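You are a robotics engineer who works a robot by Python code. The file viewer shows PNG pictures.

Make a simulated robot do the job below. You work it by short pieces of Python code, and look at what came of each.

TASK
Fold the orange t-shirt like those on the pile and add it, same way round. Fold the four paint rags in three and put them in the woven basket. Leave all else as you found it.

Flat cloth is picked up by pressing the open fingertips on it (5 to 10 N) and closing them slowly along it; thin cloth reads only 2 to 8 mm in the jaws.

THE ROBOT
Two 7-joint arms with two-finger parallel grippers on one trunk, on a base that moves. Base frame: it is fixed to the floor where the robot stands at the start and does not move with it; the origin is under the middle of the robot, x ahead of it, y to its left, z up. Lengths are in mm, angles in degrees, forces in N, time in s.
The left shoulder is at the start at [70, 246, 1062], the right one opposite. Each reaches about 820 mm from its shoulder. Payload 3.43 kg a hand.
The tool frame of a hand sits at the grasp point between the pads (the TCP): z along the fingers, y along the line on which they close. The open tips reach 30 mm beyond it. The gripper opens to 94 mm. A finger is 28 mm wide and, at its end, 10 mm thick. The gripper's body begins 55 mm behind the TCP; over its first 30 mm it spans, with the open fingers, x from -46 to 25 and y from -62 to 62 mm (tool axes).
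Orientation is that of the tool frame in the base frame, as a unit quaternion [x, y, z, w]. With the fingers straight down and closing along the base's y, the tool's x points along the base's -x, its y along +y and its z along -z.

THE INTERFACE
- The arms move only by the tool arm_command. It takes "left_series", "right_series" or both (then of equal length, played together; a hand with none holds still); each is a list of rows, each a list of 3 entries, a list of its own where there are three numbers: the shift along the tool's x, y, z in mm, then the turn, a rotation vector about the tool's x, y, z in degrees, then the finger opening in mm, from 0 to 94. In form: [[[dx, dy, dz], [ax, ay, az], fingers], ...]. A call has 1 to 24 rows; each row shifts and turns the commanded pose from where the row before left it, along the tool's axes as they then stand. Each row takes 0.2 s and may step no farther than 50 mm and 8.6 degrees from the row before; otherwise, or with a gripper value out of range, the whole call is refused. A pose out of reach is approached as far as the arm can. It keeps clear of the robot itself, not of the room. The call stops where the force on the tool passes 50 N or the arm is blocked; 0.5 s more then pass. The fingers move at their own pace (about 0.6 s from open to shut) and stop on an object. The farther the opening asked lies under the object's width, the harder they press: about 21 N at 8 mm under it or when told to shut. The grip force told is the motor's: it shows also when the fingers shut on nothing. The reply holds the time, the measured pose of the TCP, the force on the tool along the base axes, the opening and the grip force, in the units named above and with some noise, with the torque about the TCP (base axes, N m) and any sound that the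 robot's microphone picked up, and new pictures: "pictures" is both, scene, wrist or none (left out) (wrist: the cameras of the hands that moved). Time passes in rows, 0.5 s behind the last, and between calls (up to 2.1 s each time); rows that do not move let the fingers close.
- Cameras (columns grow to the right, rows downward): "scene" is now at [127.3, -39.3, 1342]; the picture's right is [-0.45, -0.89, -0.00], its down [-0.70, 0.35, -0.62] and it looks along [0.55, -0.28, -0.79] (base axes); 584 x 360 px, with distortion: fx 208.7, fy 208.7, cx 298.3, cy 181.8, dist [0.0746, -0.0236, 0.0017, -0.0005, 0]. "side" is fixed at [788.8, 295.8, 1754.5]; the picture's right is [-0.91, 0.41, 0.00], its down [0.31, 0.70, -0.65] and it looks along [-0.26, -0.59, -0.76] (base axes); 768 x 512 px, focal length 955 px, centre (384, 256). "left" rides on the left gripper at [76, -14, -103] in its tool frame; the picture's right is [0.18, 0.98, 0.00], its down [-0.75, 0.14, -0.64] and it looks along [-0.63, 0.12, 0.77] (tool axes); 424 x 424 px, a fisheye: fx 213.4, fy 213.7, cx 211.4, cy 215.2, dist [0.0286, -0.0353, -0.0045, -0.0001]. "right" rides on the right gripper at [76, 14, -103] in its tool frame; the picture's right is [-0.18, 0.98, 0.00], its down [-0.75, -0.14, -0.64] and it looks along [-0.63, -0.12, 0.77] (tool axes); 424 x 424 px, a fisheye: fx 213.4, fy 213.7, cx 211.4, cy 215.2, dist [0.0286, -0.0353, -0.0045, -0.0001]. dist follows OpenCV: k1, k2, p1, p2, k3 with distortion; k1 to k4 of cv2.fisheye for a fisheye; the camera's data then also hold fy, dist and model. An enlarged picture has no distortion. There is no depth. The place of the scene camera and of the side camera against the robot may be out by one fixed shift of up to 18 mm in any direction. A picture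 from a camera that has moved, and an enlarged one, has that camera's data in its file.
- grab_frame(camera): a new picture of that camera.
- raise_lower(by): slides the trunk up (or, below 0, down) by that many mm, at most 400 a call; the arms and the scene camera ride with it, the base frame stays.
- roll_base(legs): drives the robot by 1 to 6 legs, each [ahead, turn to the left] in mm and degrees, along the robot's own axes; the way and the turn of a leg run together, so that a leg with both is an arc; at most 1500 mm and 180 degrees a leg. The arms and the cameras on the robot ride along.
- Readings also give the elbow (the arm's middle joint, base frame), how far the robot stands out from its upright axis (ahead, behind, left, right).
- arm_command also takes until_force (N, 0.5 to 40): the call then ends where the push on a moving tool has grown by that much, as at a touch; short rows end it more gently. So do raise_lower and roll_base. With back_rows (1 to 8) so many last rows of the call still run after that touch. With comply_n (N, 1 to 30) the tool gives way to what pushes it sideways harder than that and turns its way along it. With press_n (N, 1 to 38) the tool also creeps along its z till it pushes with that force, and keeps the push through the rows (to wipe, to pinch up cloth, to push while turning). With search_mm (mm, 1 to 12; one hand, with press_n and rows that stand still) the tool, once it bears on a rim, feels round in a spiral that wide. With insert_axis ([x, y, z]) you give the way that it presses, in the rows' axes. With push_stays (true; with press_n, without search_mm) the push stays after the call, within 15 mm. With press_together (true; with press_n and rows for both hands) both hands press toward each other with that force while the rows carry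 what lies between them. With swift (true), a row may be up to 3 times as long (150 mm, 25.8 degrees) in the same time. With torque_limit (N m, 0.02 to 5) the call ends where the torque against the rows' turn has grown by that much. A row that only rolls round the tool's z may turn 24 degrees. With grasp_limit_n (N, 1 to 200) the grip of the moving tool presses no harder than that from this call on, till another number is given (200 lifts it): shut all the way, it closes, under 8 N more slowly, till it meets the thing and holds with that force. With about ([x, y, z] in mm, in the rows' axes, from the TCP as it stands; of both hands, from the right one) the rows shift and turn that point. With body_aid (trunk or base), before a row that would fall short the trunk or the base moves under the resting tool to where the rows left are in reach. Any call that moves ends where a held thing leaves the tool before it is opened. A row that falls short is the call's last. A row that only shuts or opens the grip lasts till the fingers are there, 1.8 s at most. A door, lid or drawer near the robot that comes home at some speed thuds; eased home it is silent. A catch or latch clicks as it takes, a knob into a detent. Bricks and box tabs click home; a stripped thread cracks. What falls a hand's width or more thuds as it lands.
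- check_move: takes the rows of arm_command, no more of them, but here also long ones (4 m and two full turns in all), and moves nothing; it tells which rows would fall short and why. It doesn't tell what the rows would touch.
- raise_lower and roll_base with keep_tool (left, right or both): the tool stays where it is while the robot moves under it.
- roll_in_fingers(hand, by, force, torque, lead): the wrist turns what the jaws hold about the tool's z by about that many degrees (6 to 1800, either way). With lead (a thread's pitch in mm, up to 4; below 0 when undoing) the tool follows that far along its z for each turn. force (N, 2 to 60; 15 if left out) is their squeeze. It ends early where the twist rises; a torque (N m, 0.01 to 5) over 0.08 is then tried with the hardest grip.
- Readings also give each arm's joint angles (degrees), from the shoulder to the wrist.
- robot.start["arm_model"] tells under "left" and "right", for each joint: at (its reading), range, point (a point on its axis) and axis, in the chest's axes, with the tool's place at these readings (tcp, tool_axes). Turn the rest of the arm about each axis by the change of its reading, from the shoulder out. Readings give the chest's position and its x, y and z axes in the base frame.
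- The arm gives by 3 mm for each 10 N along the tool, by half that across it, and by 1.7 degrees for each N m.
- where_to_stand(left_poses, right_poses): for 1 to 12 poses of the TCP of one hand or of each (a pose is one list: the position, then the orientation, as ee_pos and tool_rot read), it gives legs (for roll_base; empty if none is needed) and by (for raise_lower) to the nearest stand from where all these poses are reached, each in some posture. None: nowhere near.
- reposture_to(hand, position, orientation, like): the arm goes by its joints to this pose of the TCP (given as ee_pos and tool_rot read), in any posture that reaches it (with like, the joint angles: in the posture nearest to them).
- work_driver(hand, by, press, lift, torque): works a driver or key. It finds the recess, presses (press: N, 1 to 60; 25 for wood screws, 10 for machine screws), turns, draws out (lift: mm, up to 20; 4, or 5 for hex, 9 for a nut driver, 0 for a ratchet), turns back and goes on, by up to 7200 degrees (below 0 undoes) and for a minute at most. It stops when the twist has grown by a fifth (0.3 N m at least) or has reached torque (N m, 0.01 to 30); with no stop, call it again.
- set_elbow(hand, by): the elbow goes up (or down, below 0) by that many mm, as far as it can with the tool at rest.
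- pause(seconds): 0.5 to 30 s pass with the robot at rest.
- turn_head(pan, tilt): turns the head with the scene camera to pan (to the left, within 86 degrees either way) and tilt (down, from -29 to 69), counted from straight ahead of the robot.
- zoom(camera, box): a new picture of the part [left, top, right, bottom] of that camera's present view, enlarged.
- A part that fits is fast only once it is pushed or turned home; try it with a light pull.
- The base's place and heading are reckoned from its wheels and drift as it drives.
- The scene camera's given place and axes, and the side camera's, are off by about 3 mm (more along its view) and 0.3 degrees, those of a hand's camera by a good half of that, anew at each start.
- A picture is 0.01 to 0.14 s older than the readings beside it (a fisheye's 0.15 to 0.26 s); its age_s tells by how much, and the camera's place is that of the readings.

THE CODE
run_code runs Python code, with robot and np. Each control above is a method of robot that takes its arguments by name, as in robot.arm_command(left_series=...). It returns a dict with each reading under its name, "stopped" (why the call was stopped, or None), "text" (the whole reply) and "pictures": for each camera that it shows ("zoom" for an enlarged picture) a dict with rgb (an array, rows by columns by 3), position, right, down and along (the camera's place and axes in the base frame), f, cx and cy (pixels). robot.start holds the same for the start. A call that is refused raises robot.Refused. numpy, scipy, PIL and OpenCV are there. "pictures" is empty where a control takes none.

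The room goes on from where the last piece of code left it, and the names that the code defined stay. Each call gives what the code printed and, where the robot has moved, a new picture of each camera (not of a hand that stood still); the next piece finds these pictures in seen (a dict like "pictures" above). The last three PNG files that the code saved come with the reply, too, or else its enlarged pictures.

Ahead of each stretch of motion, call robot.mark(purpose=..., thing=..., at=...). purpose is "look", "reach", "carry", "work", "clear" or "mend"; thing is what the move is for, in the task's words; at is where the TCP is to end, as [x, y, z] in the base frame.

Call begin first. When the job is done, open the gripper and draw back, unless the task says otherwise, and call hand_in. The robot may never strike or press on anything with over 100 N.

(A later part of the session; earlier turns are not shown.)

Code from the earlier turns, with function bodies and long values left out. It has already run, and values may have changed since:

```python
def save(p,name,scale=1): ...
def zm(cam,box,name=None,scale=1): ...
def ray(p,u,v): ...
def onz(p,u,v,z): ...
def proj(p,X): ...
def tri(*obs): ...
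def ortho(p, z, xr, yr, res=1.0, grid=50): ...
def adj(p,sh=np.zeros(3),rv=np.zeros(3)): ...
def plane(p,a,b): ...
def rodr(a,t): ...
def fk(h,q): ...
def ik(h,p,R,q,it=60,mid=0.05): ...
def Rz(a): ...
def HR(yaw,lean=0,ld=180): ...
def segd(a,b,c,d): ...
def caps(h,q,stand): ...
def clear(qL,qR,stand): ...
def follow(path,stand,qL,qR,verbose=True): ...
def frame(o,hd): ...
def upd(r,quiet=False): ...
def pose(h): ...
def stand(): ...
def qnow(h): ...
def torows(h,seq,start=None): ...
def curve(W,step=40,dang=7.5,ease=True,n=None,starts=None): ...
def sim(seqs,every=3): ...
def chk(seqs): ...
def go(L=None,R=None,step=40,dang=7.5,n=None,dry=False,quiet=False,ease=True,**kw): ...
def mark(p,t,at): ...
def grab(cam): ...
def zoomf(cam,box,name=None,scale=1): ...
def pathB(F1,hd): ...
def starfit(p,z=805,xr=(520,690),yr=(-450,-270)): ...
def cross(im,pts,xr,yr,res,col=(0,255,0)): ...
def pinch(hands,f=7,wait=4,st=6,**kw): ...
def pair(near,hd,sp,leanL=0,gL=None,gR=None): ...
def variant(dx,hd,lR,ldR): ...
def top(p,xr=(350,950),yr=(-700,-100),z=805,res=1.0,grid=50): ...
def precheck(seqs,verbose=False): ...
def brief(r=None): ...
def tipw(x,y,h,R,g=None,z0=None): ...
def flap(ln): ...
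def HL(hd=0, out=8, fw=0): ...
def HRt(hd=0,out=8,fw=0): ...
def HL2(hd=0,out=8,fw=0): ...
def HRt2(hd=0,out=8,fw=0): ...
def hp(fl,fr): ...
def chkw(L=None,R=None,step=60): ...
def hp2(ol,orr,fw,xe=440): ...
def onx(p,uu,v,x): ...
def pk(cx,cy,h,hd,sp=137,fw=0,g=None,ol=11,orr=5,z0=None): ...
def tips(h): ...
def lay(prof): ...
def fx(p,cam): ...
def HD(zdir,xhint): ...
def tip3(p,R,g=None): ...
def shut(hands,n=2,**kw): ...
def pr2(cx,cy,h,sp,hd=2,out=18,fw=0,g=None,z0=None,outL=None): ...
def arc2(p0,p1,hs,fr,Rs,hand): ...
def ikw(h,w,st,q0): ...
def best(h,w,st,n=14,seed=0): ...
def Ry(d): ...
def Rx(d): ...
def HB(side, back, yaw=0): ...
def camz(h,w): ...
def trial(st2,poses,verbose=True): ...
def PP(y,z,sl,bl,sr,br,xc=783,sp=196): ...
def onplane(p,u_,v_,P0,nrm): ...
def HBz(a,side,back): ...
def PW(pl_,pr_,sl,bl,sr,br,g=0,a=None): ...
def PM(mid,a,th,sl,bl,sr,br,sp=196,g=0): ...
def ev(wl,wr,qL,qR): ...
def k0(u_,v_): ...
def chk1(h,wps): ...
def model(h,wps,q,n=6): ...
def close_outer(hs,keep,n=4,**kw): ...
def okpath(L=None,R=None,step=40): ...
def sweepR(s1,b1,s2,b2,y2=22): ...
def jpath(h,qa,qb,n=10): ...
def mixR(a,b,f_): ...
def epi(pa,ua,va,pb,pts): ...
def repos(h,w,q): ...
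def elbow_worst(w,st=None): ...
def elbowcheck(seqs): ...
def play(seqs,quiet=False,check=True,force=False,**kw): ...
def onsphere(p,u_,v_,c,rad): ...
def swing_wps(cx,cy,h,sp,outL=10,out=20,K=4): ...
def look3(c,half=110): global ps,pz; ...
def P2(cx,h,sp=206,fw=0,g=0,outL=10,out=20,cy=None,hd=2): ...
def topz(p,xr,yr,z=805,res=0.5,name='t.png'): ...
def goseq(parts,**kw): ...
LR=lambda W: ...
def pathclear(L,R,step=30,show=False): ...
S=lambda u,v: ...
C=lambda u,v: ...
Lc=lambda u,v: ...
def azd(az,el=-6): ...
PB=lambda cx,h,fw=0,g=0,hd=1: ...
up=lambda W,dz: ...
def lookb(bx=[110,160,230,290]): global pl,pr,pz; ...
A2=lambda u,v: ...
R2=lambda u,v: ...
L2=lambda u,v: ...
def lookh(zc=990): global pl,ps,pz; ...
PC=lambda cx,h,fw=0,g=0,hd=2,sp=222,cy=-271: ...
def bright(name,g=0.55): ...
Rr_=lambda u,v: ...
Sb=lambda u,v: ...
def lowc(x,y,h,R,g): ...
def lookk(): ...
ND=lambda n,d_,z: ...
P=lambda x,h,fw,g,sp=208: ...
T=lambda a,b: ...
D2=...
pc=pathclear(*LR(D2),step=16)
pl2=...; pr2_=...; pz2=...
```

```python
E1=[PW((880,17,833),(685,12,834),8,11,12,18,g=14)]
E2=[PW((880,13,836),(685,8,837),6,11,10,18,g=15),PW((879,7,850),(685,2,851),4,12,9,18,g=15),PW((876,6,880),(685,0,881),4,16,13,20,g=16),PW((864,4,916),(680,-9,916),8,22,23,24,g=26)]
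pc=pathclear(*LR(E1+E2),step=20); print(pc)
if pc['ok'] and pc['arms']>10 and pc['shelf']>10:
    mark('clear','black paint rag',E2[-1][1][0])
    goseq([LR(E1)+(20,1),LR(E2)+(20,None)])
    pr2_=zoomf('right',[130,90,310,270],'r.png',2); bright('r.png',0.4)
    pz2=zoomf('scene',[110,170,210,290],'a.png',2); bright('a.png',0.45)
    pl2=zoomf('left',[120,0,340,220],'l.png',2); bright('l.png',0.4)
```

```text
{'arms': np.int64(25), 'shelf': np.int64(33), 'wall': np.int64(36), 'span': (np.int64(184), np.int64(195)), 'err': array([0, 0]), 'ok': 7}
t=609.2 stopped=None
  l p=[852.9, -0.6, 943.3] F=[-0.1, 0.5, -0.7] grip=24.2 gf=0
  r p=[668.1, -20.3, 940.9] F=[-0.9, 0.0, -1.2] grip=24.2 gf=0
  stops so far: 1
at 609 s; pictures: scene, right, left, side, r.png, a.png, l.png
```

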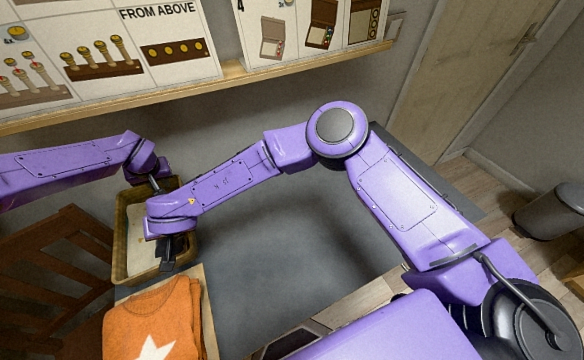

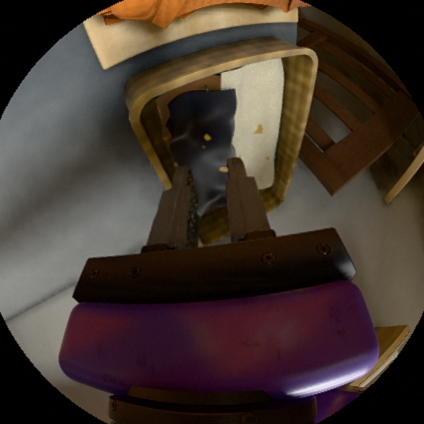

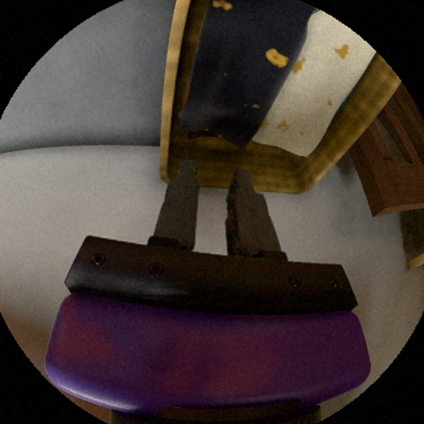

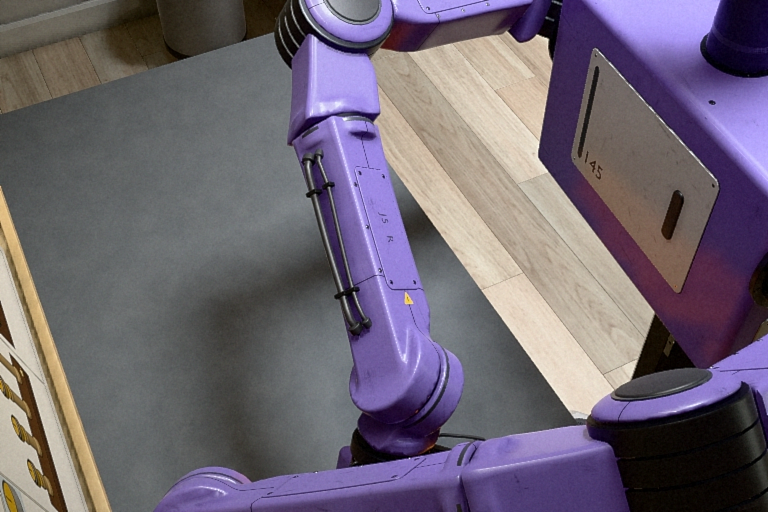

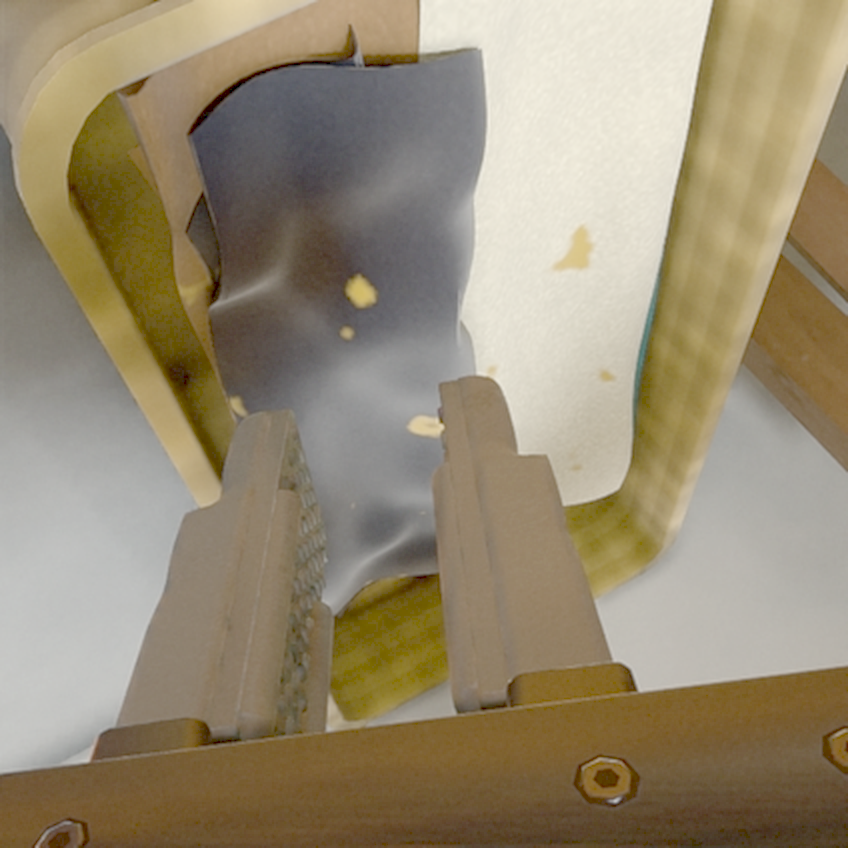

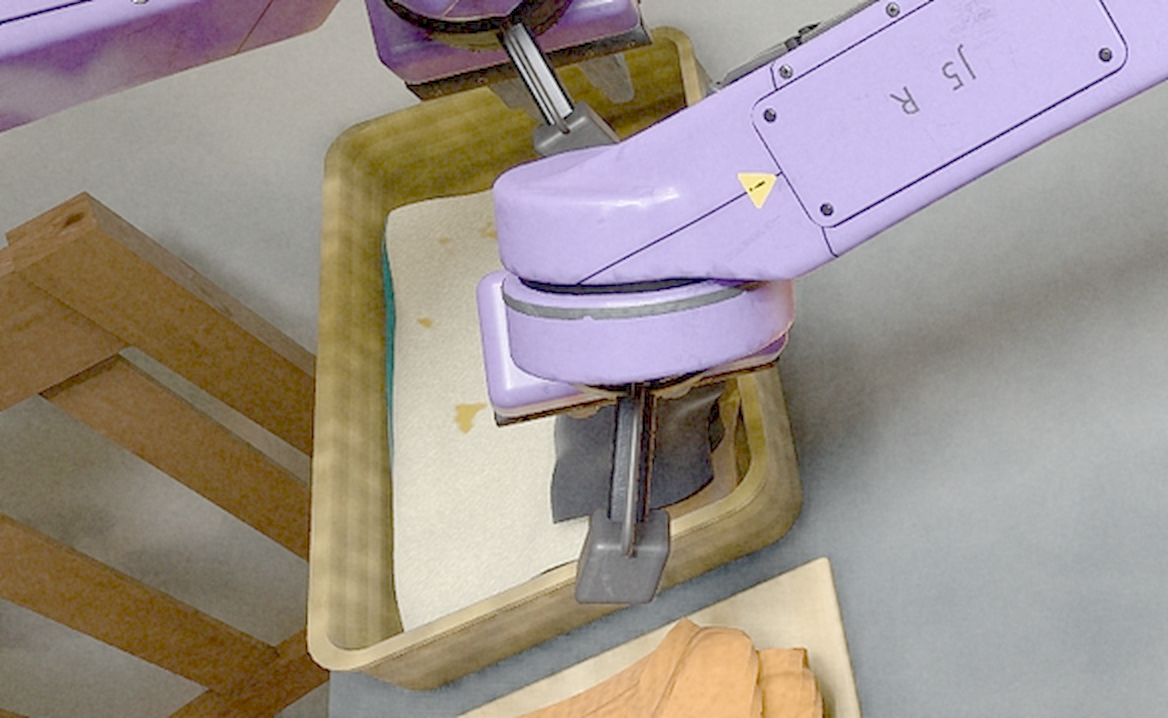

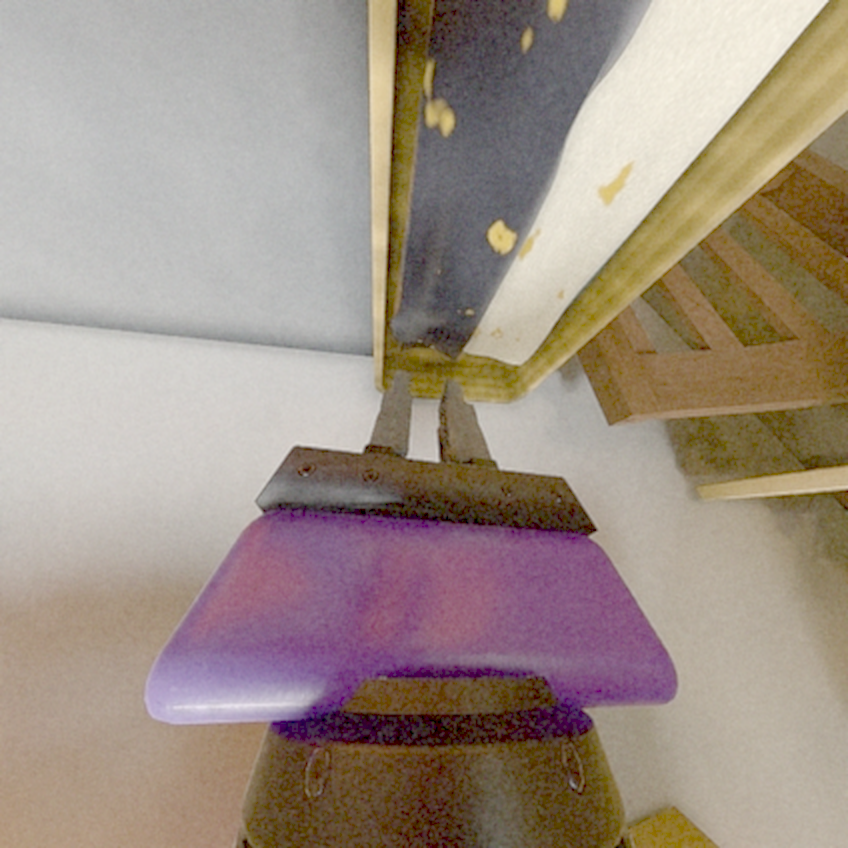

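```python
cands={}
cands['a']=([tip3((835,-10,955),HBz(3,10,26),40),tip3((775,-55,985),HBz(20,8,22),55),tip3((690,-130,1000),HBz(45,4,12),60)],
            [tip3((670,-70,955),HBz(5,32,28),40),tip3((640,-220,985),HBz(22,36,28),55),tip3((620,-400,985),HBz(22,18,14),60)])
cands['b']=([tip3((835,-10,955),HBz(3,10,26),40),tip3((775,-55,985),HBz(10,8,24),55),tip3((690,-130,1000),HBz(20,6,18),60)],
            [tip3((670,-70,955),HBz(5,32,28),40),tip3((640,-220,985),HBz(18,32,24),55),tip3((620,-400,985),HBz(22,18,14),60)])
for k,(L,R) in cands.items(): print(k,pathclear(L,R,step=40))
```

```text
a {'arms': np.int64(27), 'shelf': np.int64(34), 'wall': np.int64(74), 'span': (np.int64(176), np.int64(279)), 'err': array([ 0, 25]), 'ok': 0}
b {'arms': np.int64(27), 'shelf': np.int64(34), 'wall': np.int64(74), 'span': (np.int64(176), np.int64(279)), 'err': array([ 0, 30]), 'ok': 0}
at 609 s; pictures: scene, side
```

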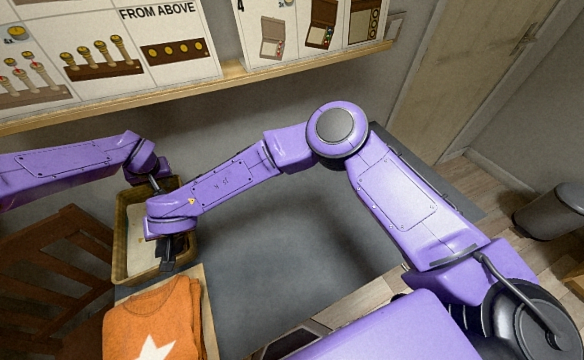

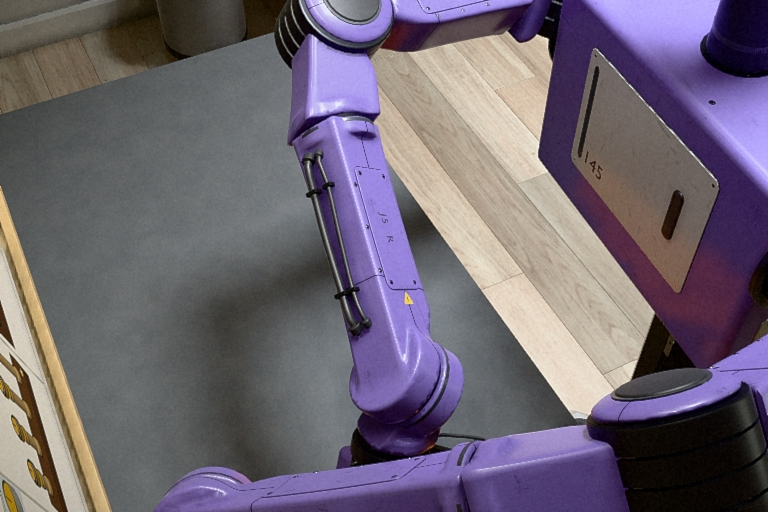

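```python
L=[tip3((835,-10,955),HBz(3,10,26),40),tip3((780,-55,985),HBz(14,8,24),55),tip3((705,-130,1000),HBz(32,6,16),60)]
res={}
for k,R in dict(
 c=[tip3((670,-70,955),HBz(8,30,26),40),tip3((665,-215,975),HBz(30,28,22),55),tip3((680,-390,965),HBz(50,12,10),60)],
 d=[tip3((670,-70,955),HBz(8,32,28),40),tip3((665,-215,970),HBz(22,36,26),55),tip3((680,-400,950),HBz(22,18,14),60)],
 e=[tip3((670,-70,955),HBz(10,28,25),40),tip3((670,-215,975),HBz(35,20,18),55),tip3((680,-380,970),HBz(60,8,8),60)]).items():
    res[k]=R; print(k,pathclear(L,R,step=40))
```

```text
c {'arms': np.int64(25), 'shelf': np.int64(34), 'wall': np.int64(74), 'span': (np.int64(175), np.int64(264)), 'err': array([  0, 206]), 'ok': 0}
d {'arms': np.int64(28), 'shelf': np.int64(34), 'wall': np.int64(74), 'span': (np.int64(174), np.int64(276)), 'err': array([ 0, 52]), 'ok': 0}
e {'arms': np.int64(22), 'shelf': np.int64(34), 'wall': np.int64(74), 'span': (np.int64(175), np.int64(253)), 'err': array([  0, 181]), 'ok': 0}
at 609 s; pictures: scene, side
```

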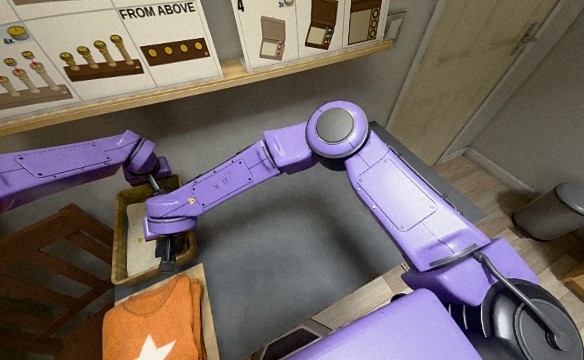

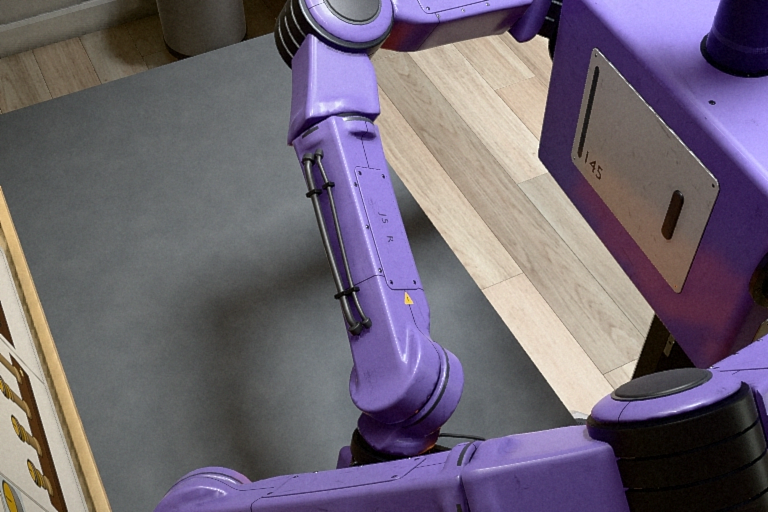

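```python
import itertools
L=[tip3((835,-10,955),HBz(3,10,26),40),tip3((785,-55,985),HBz(8,8,25),55),tip3((715,-125,1000),HBz(15,6,22),60)]
out=[]
for a,s,b in itertools.product((3,-10,-25),(23,35),(24,12)):
    R=[tip3((668,-65,955),HBz(3+(a-3)*0.2,26,26),40),tip3((645,-185,982),HBz(3+(a-3)*0.6,(26+s)/2,(26+b)/2),55),tip3((620,-330,990),HBz(a,s,b),60)]
    pc=pathclear(L,R,step=40); print((a,s,b),{k:(v.tolist() if hasattr(v,'tolist') else v) for k,v in pc.items() if k!='span'}); out.append(((a,s,b),R,pc))
```

```text
(3, 23, 24) {'arms': 23, 'shelf': 34, 'wall': 74, 'err': [0, 0], 'ok': 11}
(3, 23, 12) {'arms': 22, 'shelf': 34, 'wall': 74, 'err': [0, 0], 'ok': 11}
(3, 35, 24) {'arms': 23, 'shelf': 34, 'wall': 74, 'err': [0, 0], 'ok': 11}
(3, 35, 12) {'arms': 22, 'shelf': 34, 'wall': 74, 'err': [0, 0], 'ok': 11}
(-10, 23, 24) {'arms': 23, 'shelf': 34, 'wall': 75, 'err': [0, 0], 'ok': 10}
(-10, 23, 12) {'arms': 21, 'shelf': 34, 'wall': 74, 'err': [0, 0], 'ok': 11}
(-10, 35, 24) {'arms': 23, 'shelf': 34, 'wall': 74, 'err': [0, 0], 'ok': 11}
(-10, 35, 12) {'arms': 22, 'shelf': 34, 'wall': 74, 'err': [0, 0], 'ok': 11}
(-25, 23, 24) {'arms': 22, 'shelf': 34, 'wall': 75, 'err': [0, 0], 'ok': 10}
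(-25, 23, 12) {'arms': 20, 'shelf': 34, 'wall': 75, 'err': [0, 0], 'ok': 10}
(-25, 35, 24) {'arms': 22, 'shelf': 34, 'wall': 74, 'err': [0, 15], 'ok': 0}
(-25, 35, 12) {'arms': 21, 'shelf': 34, 'wall': 74, 'err': [0, 0], 'ok': 11}
at 609 s; pictures: scene, side
```

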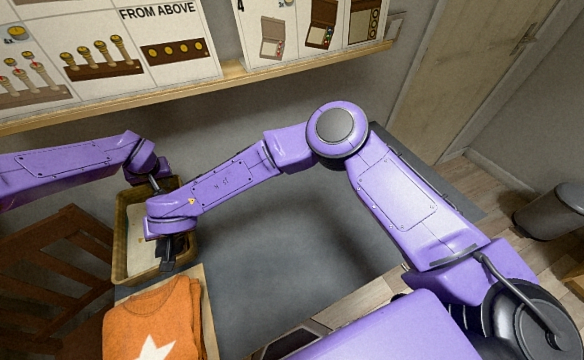

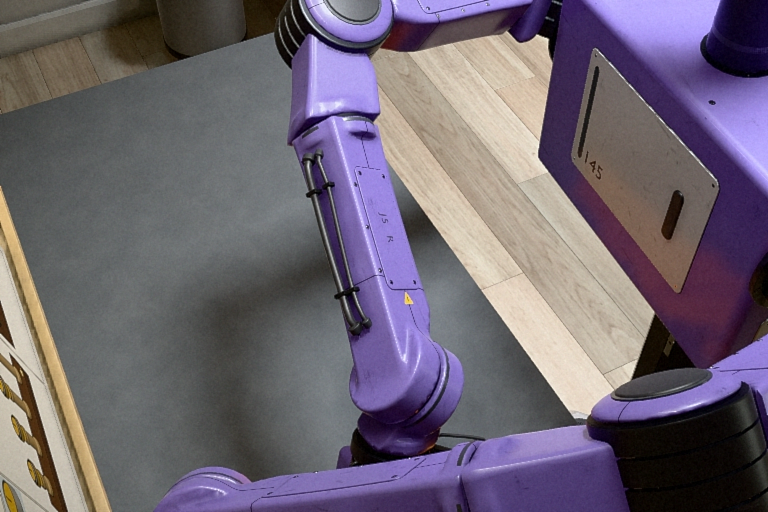

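```python
L=[tip3((835,-10,955),HBz(3,10,26),42),tip3((785,-55,985),HBz(8,8,25),62),tip3((715,-135,1005),HBz(15,6,22),80)]
R=[tip3((666,-68,955),HBz(3,26,26),42),tip3((643,-192,982),HBz(3,25,25),62),tip3((620,-345,990),HBz(3,23,24),80)]
pc=pathclear(L,R,step=40); print(pc)
if pc['ok'] and pc['arms']>15:
    mark('clear','paint rags',R[-1][0])
    go(L,R,step=40)
    pz=zoomf('scene',[100,165,210,295],'a.png',2.2); bright('a.png',0.6)
    pz3=zoomf('scene',[90,255,230,360],'b.png',2); bright('b.png',0.8)
    topz(pz,(620,960),(-60,190),z=825,res=0.4); bright('t.png',0.6)
```

```text
{'arms': np.int64(26), 'shelf': np.int64(34), 'wall': np.int64(74), 'span': (np.int64(179), np.int64(231)), 'err': array([0, 0]), 'ok': 11}
t=612.1 stopped=None
  l p=[704.5, -140.0, 1033.1] F=[-0.2, 0.8, -1.3] grip=78.1 gf=0
  r p=[608.3, -356.1, 1015.2] F=[-1.7, 0.2, -0.5] grip=78.1 gf=0
  stops so far: 1
at 612 s; pictures: scene, right, left, side, a.png, b.png, t.png
```

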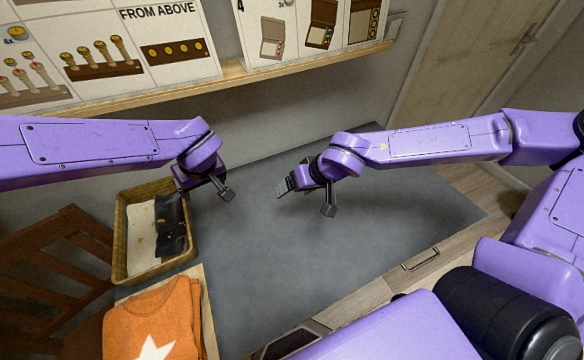

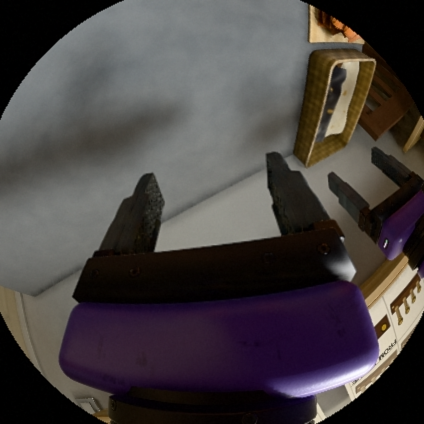

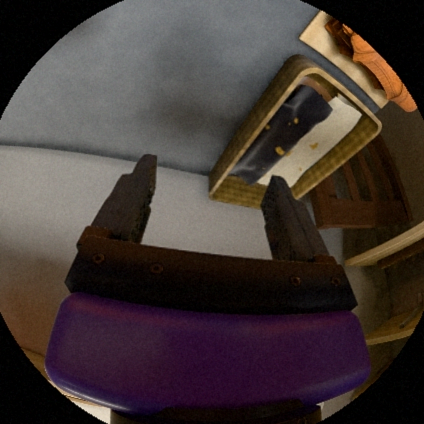

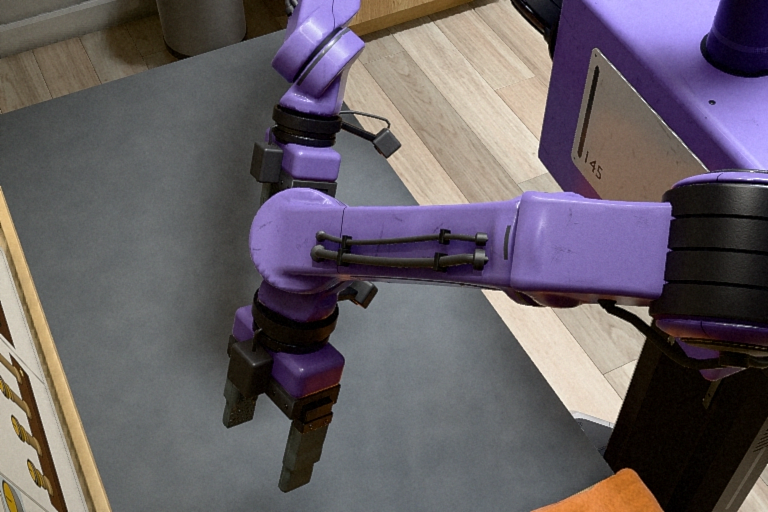

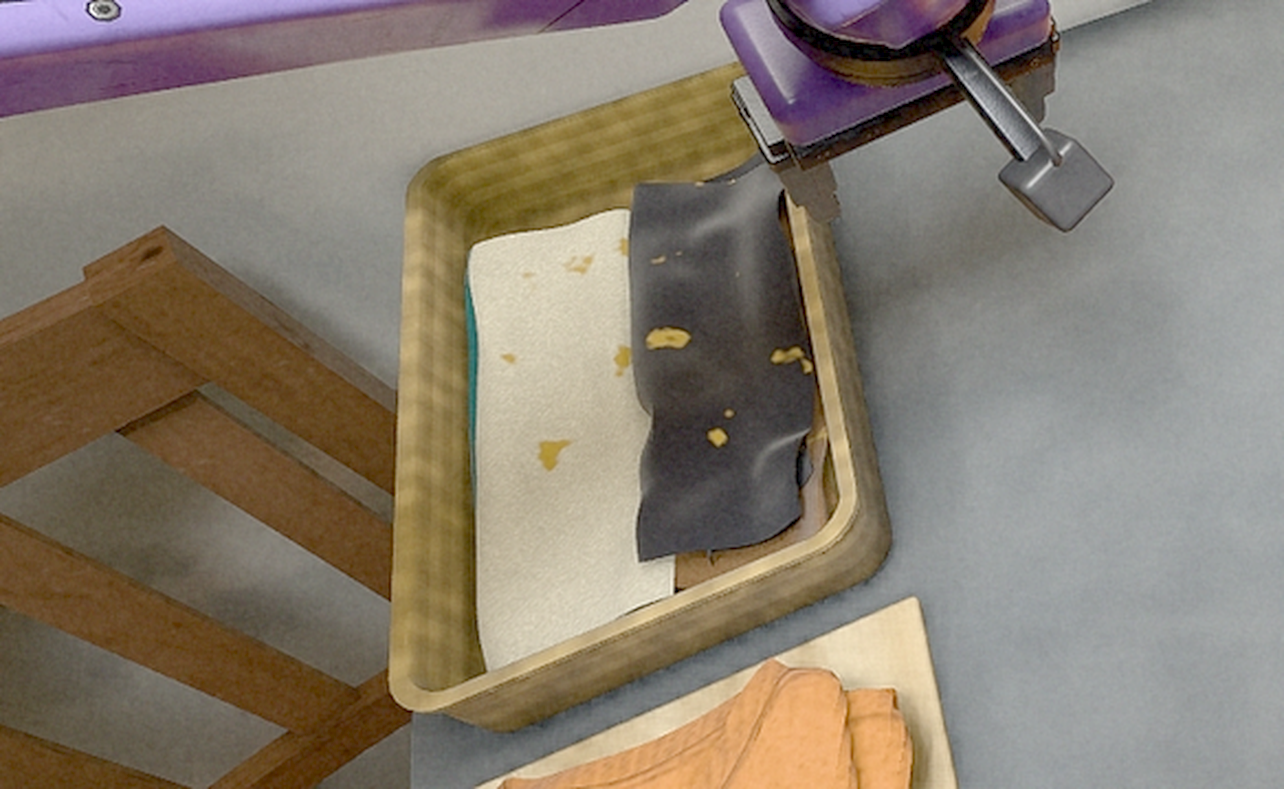

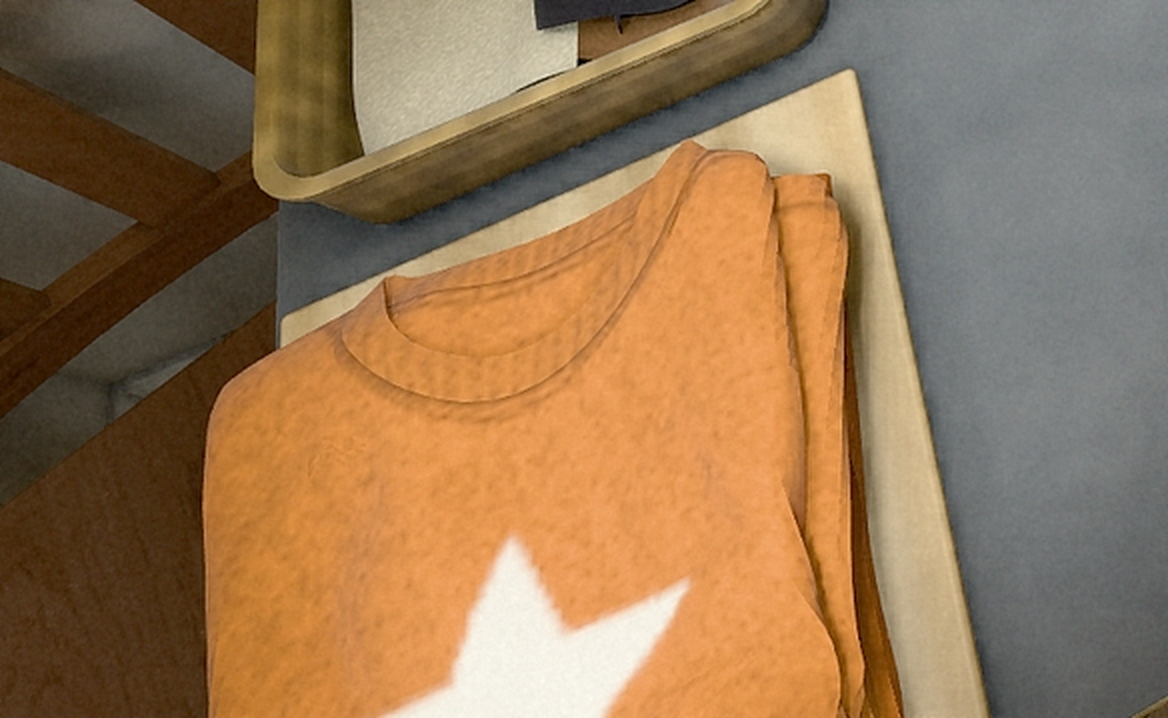

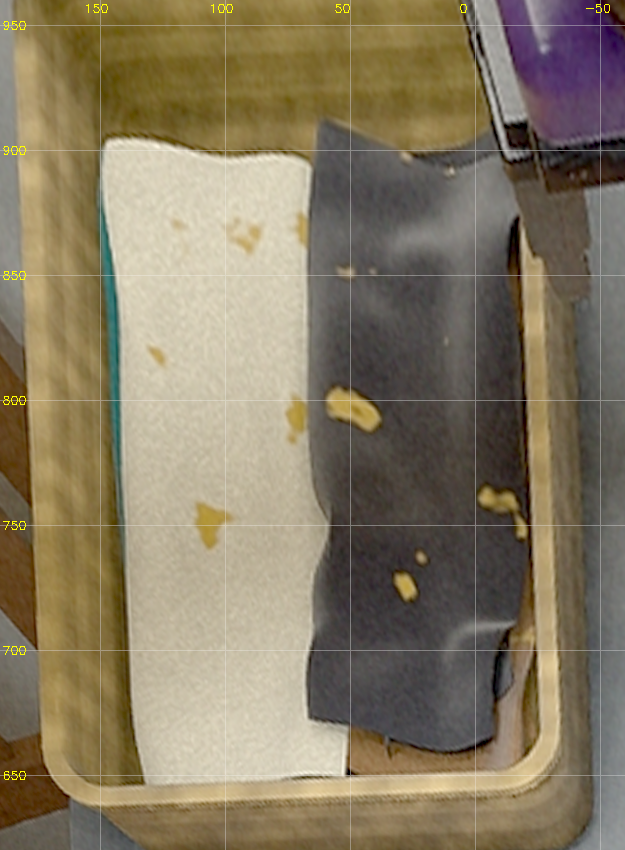

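```python
pl2=zoomf('left',[195,40,395,230],'l.png',2); bright('l.png',0.55)
pr2_=zoomf('right',[280,0,400,180],'r.png',2); bright('r.png',0.55)
print('far spine corner',tri((pz,770/2.2,160/2.2),(pl2,150/2,600/2)))
```

```text
far spine corner (array([ 646. , -125.9, 1059. ]), [36.9, 36.9])
at 612 s; pictures: l.png, r.png
```

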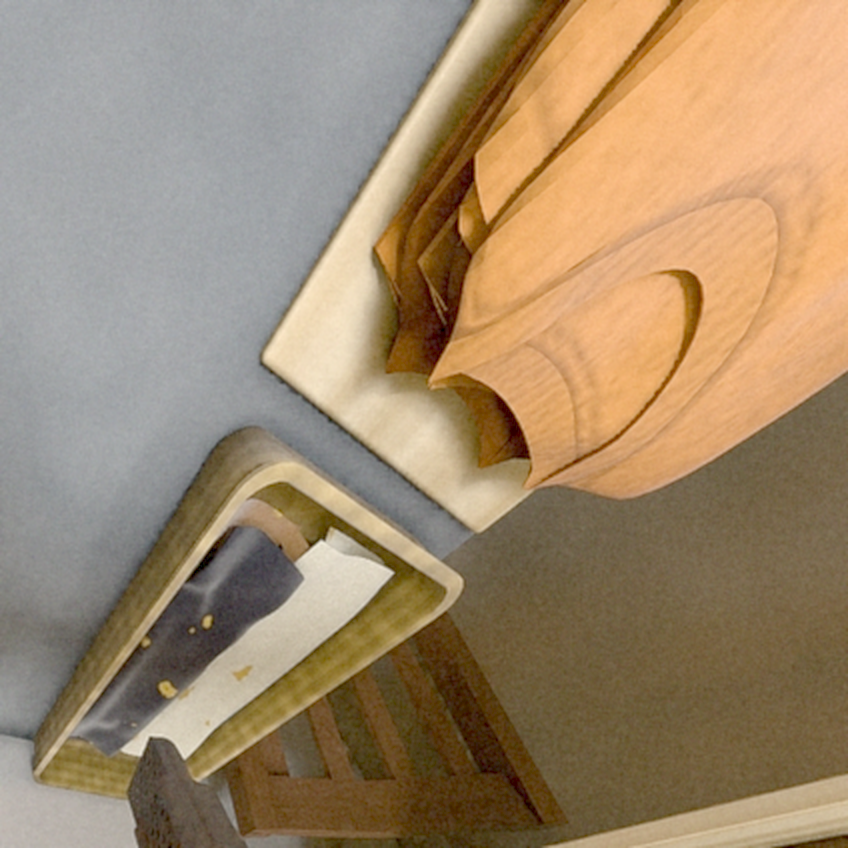

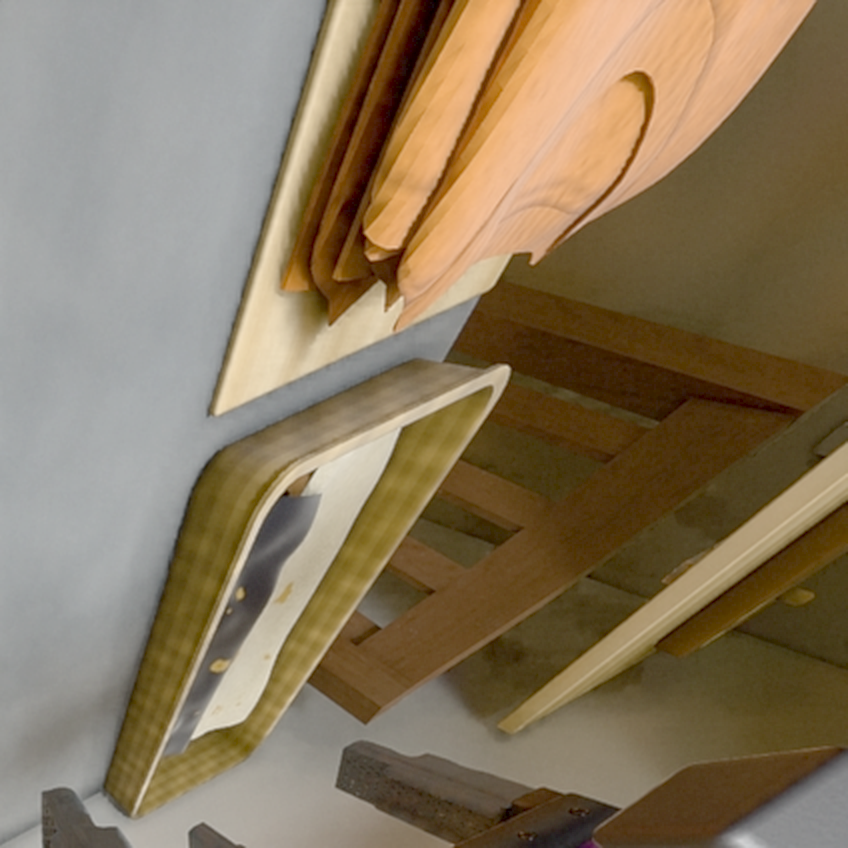

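Request:
hand_in()

```text
Handed in.
```

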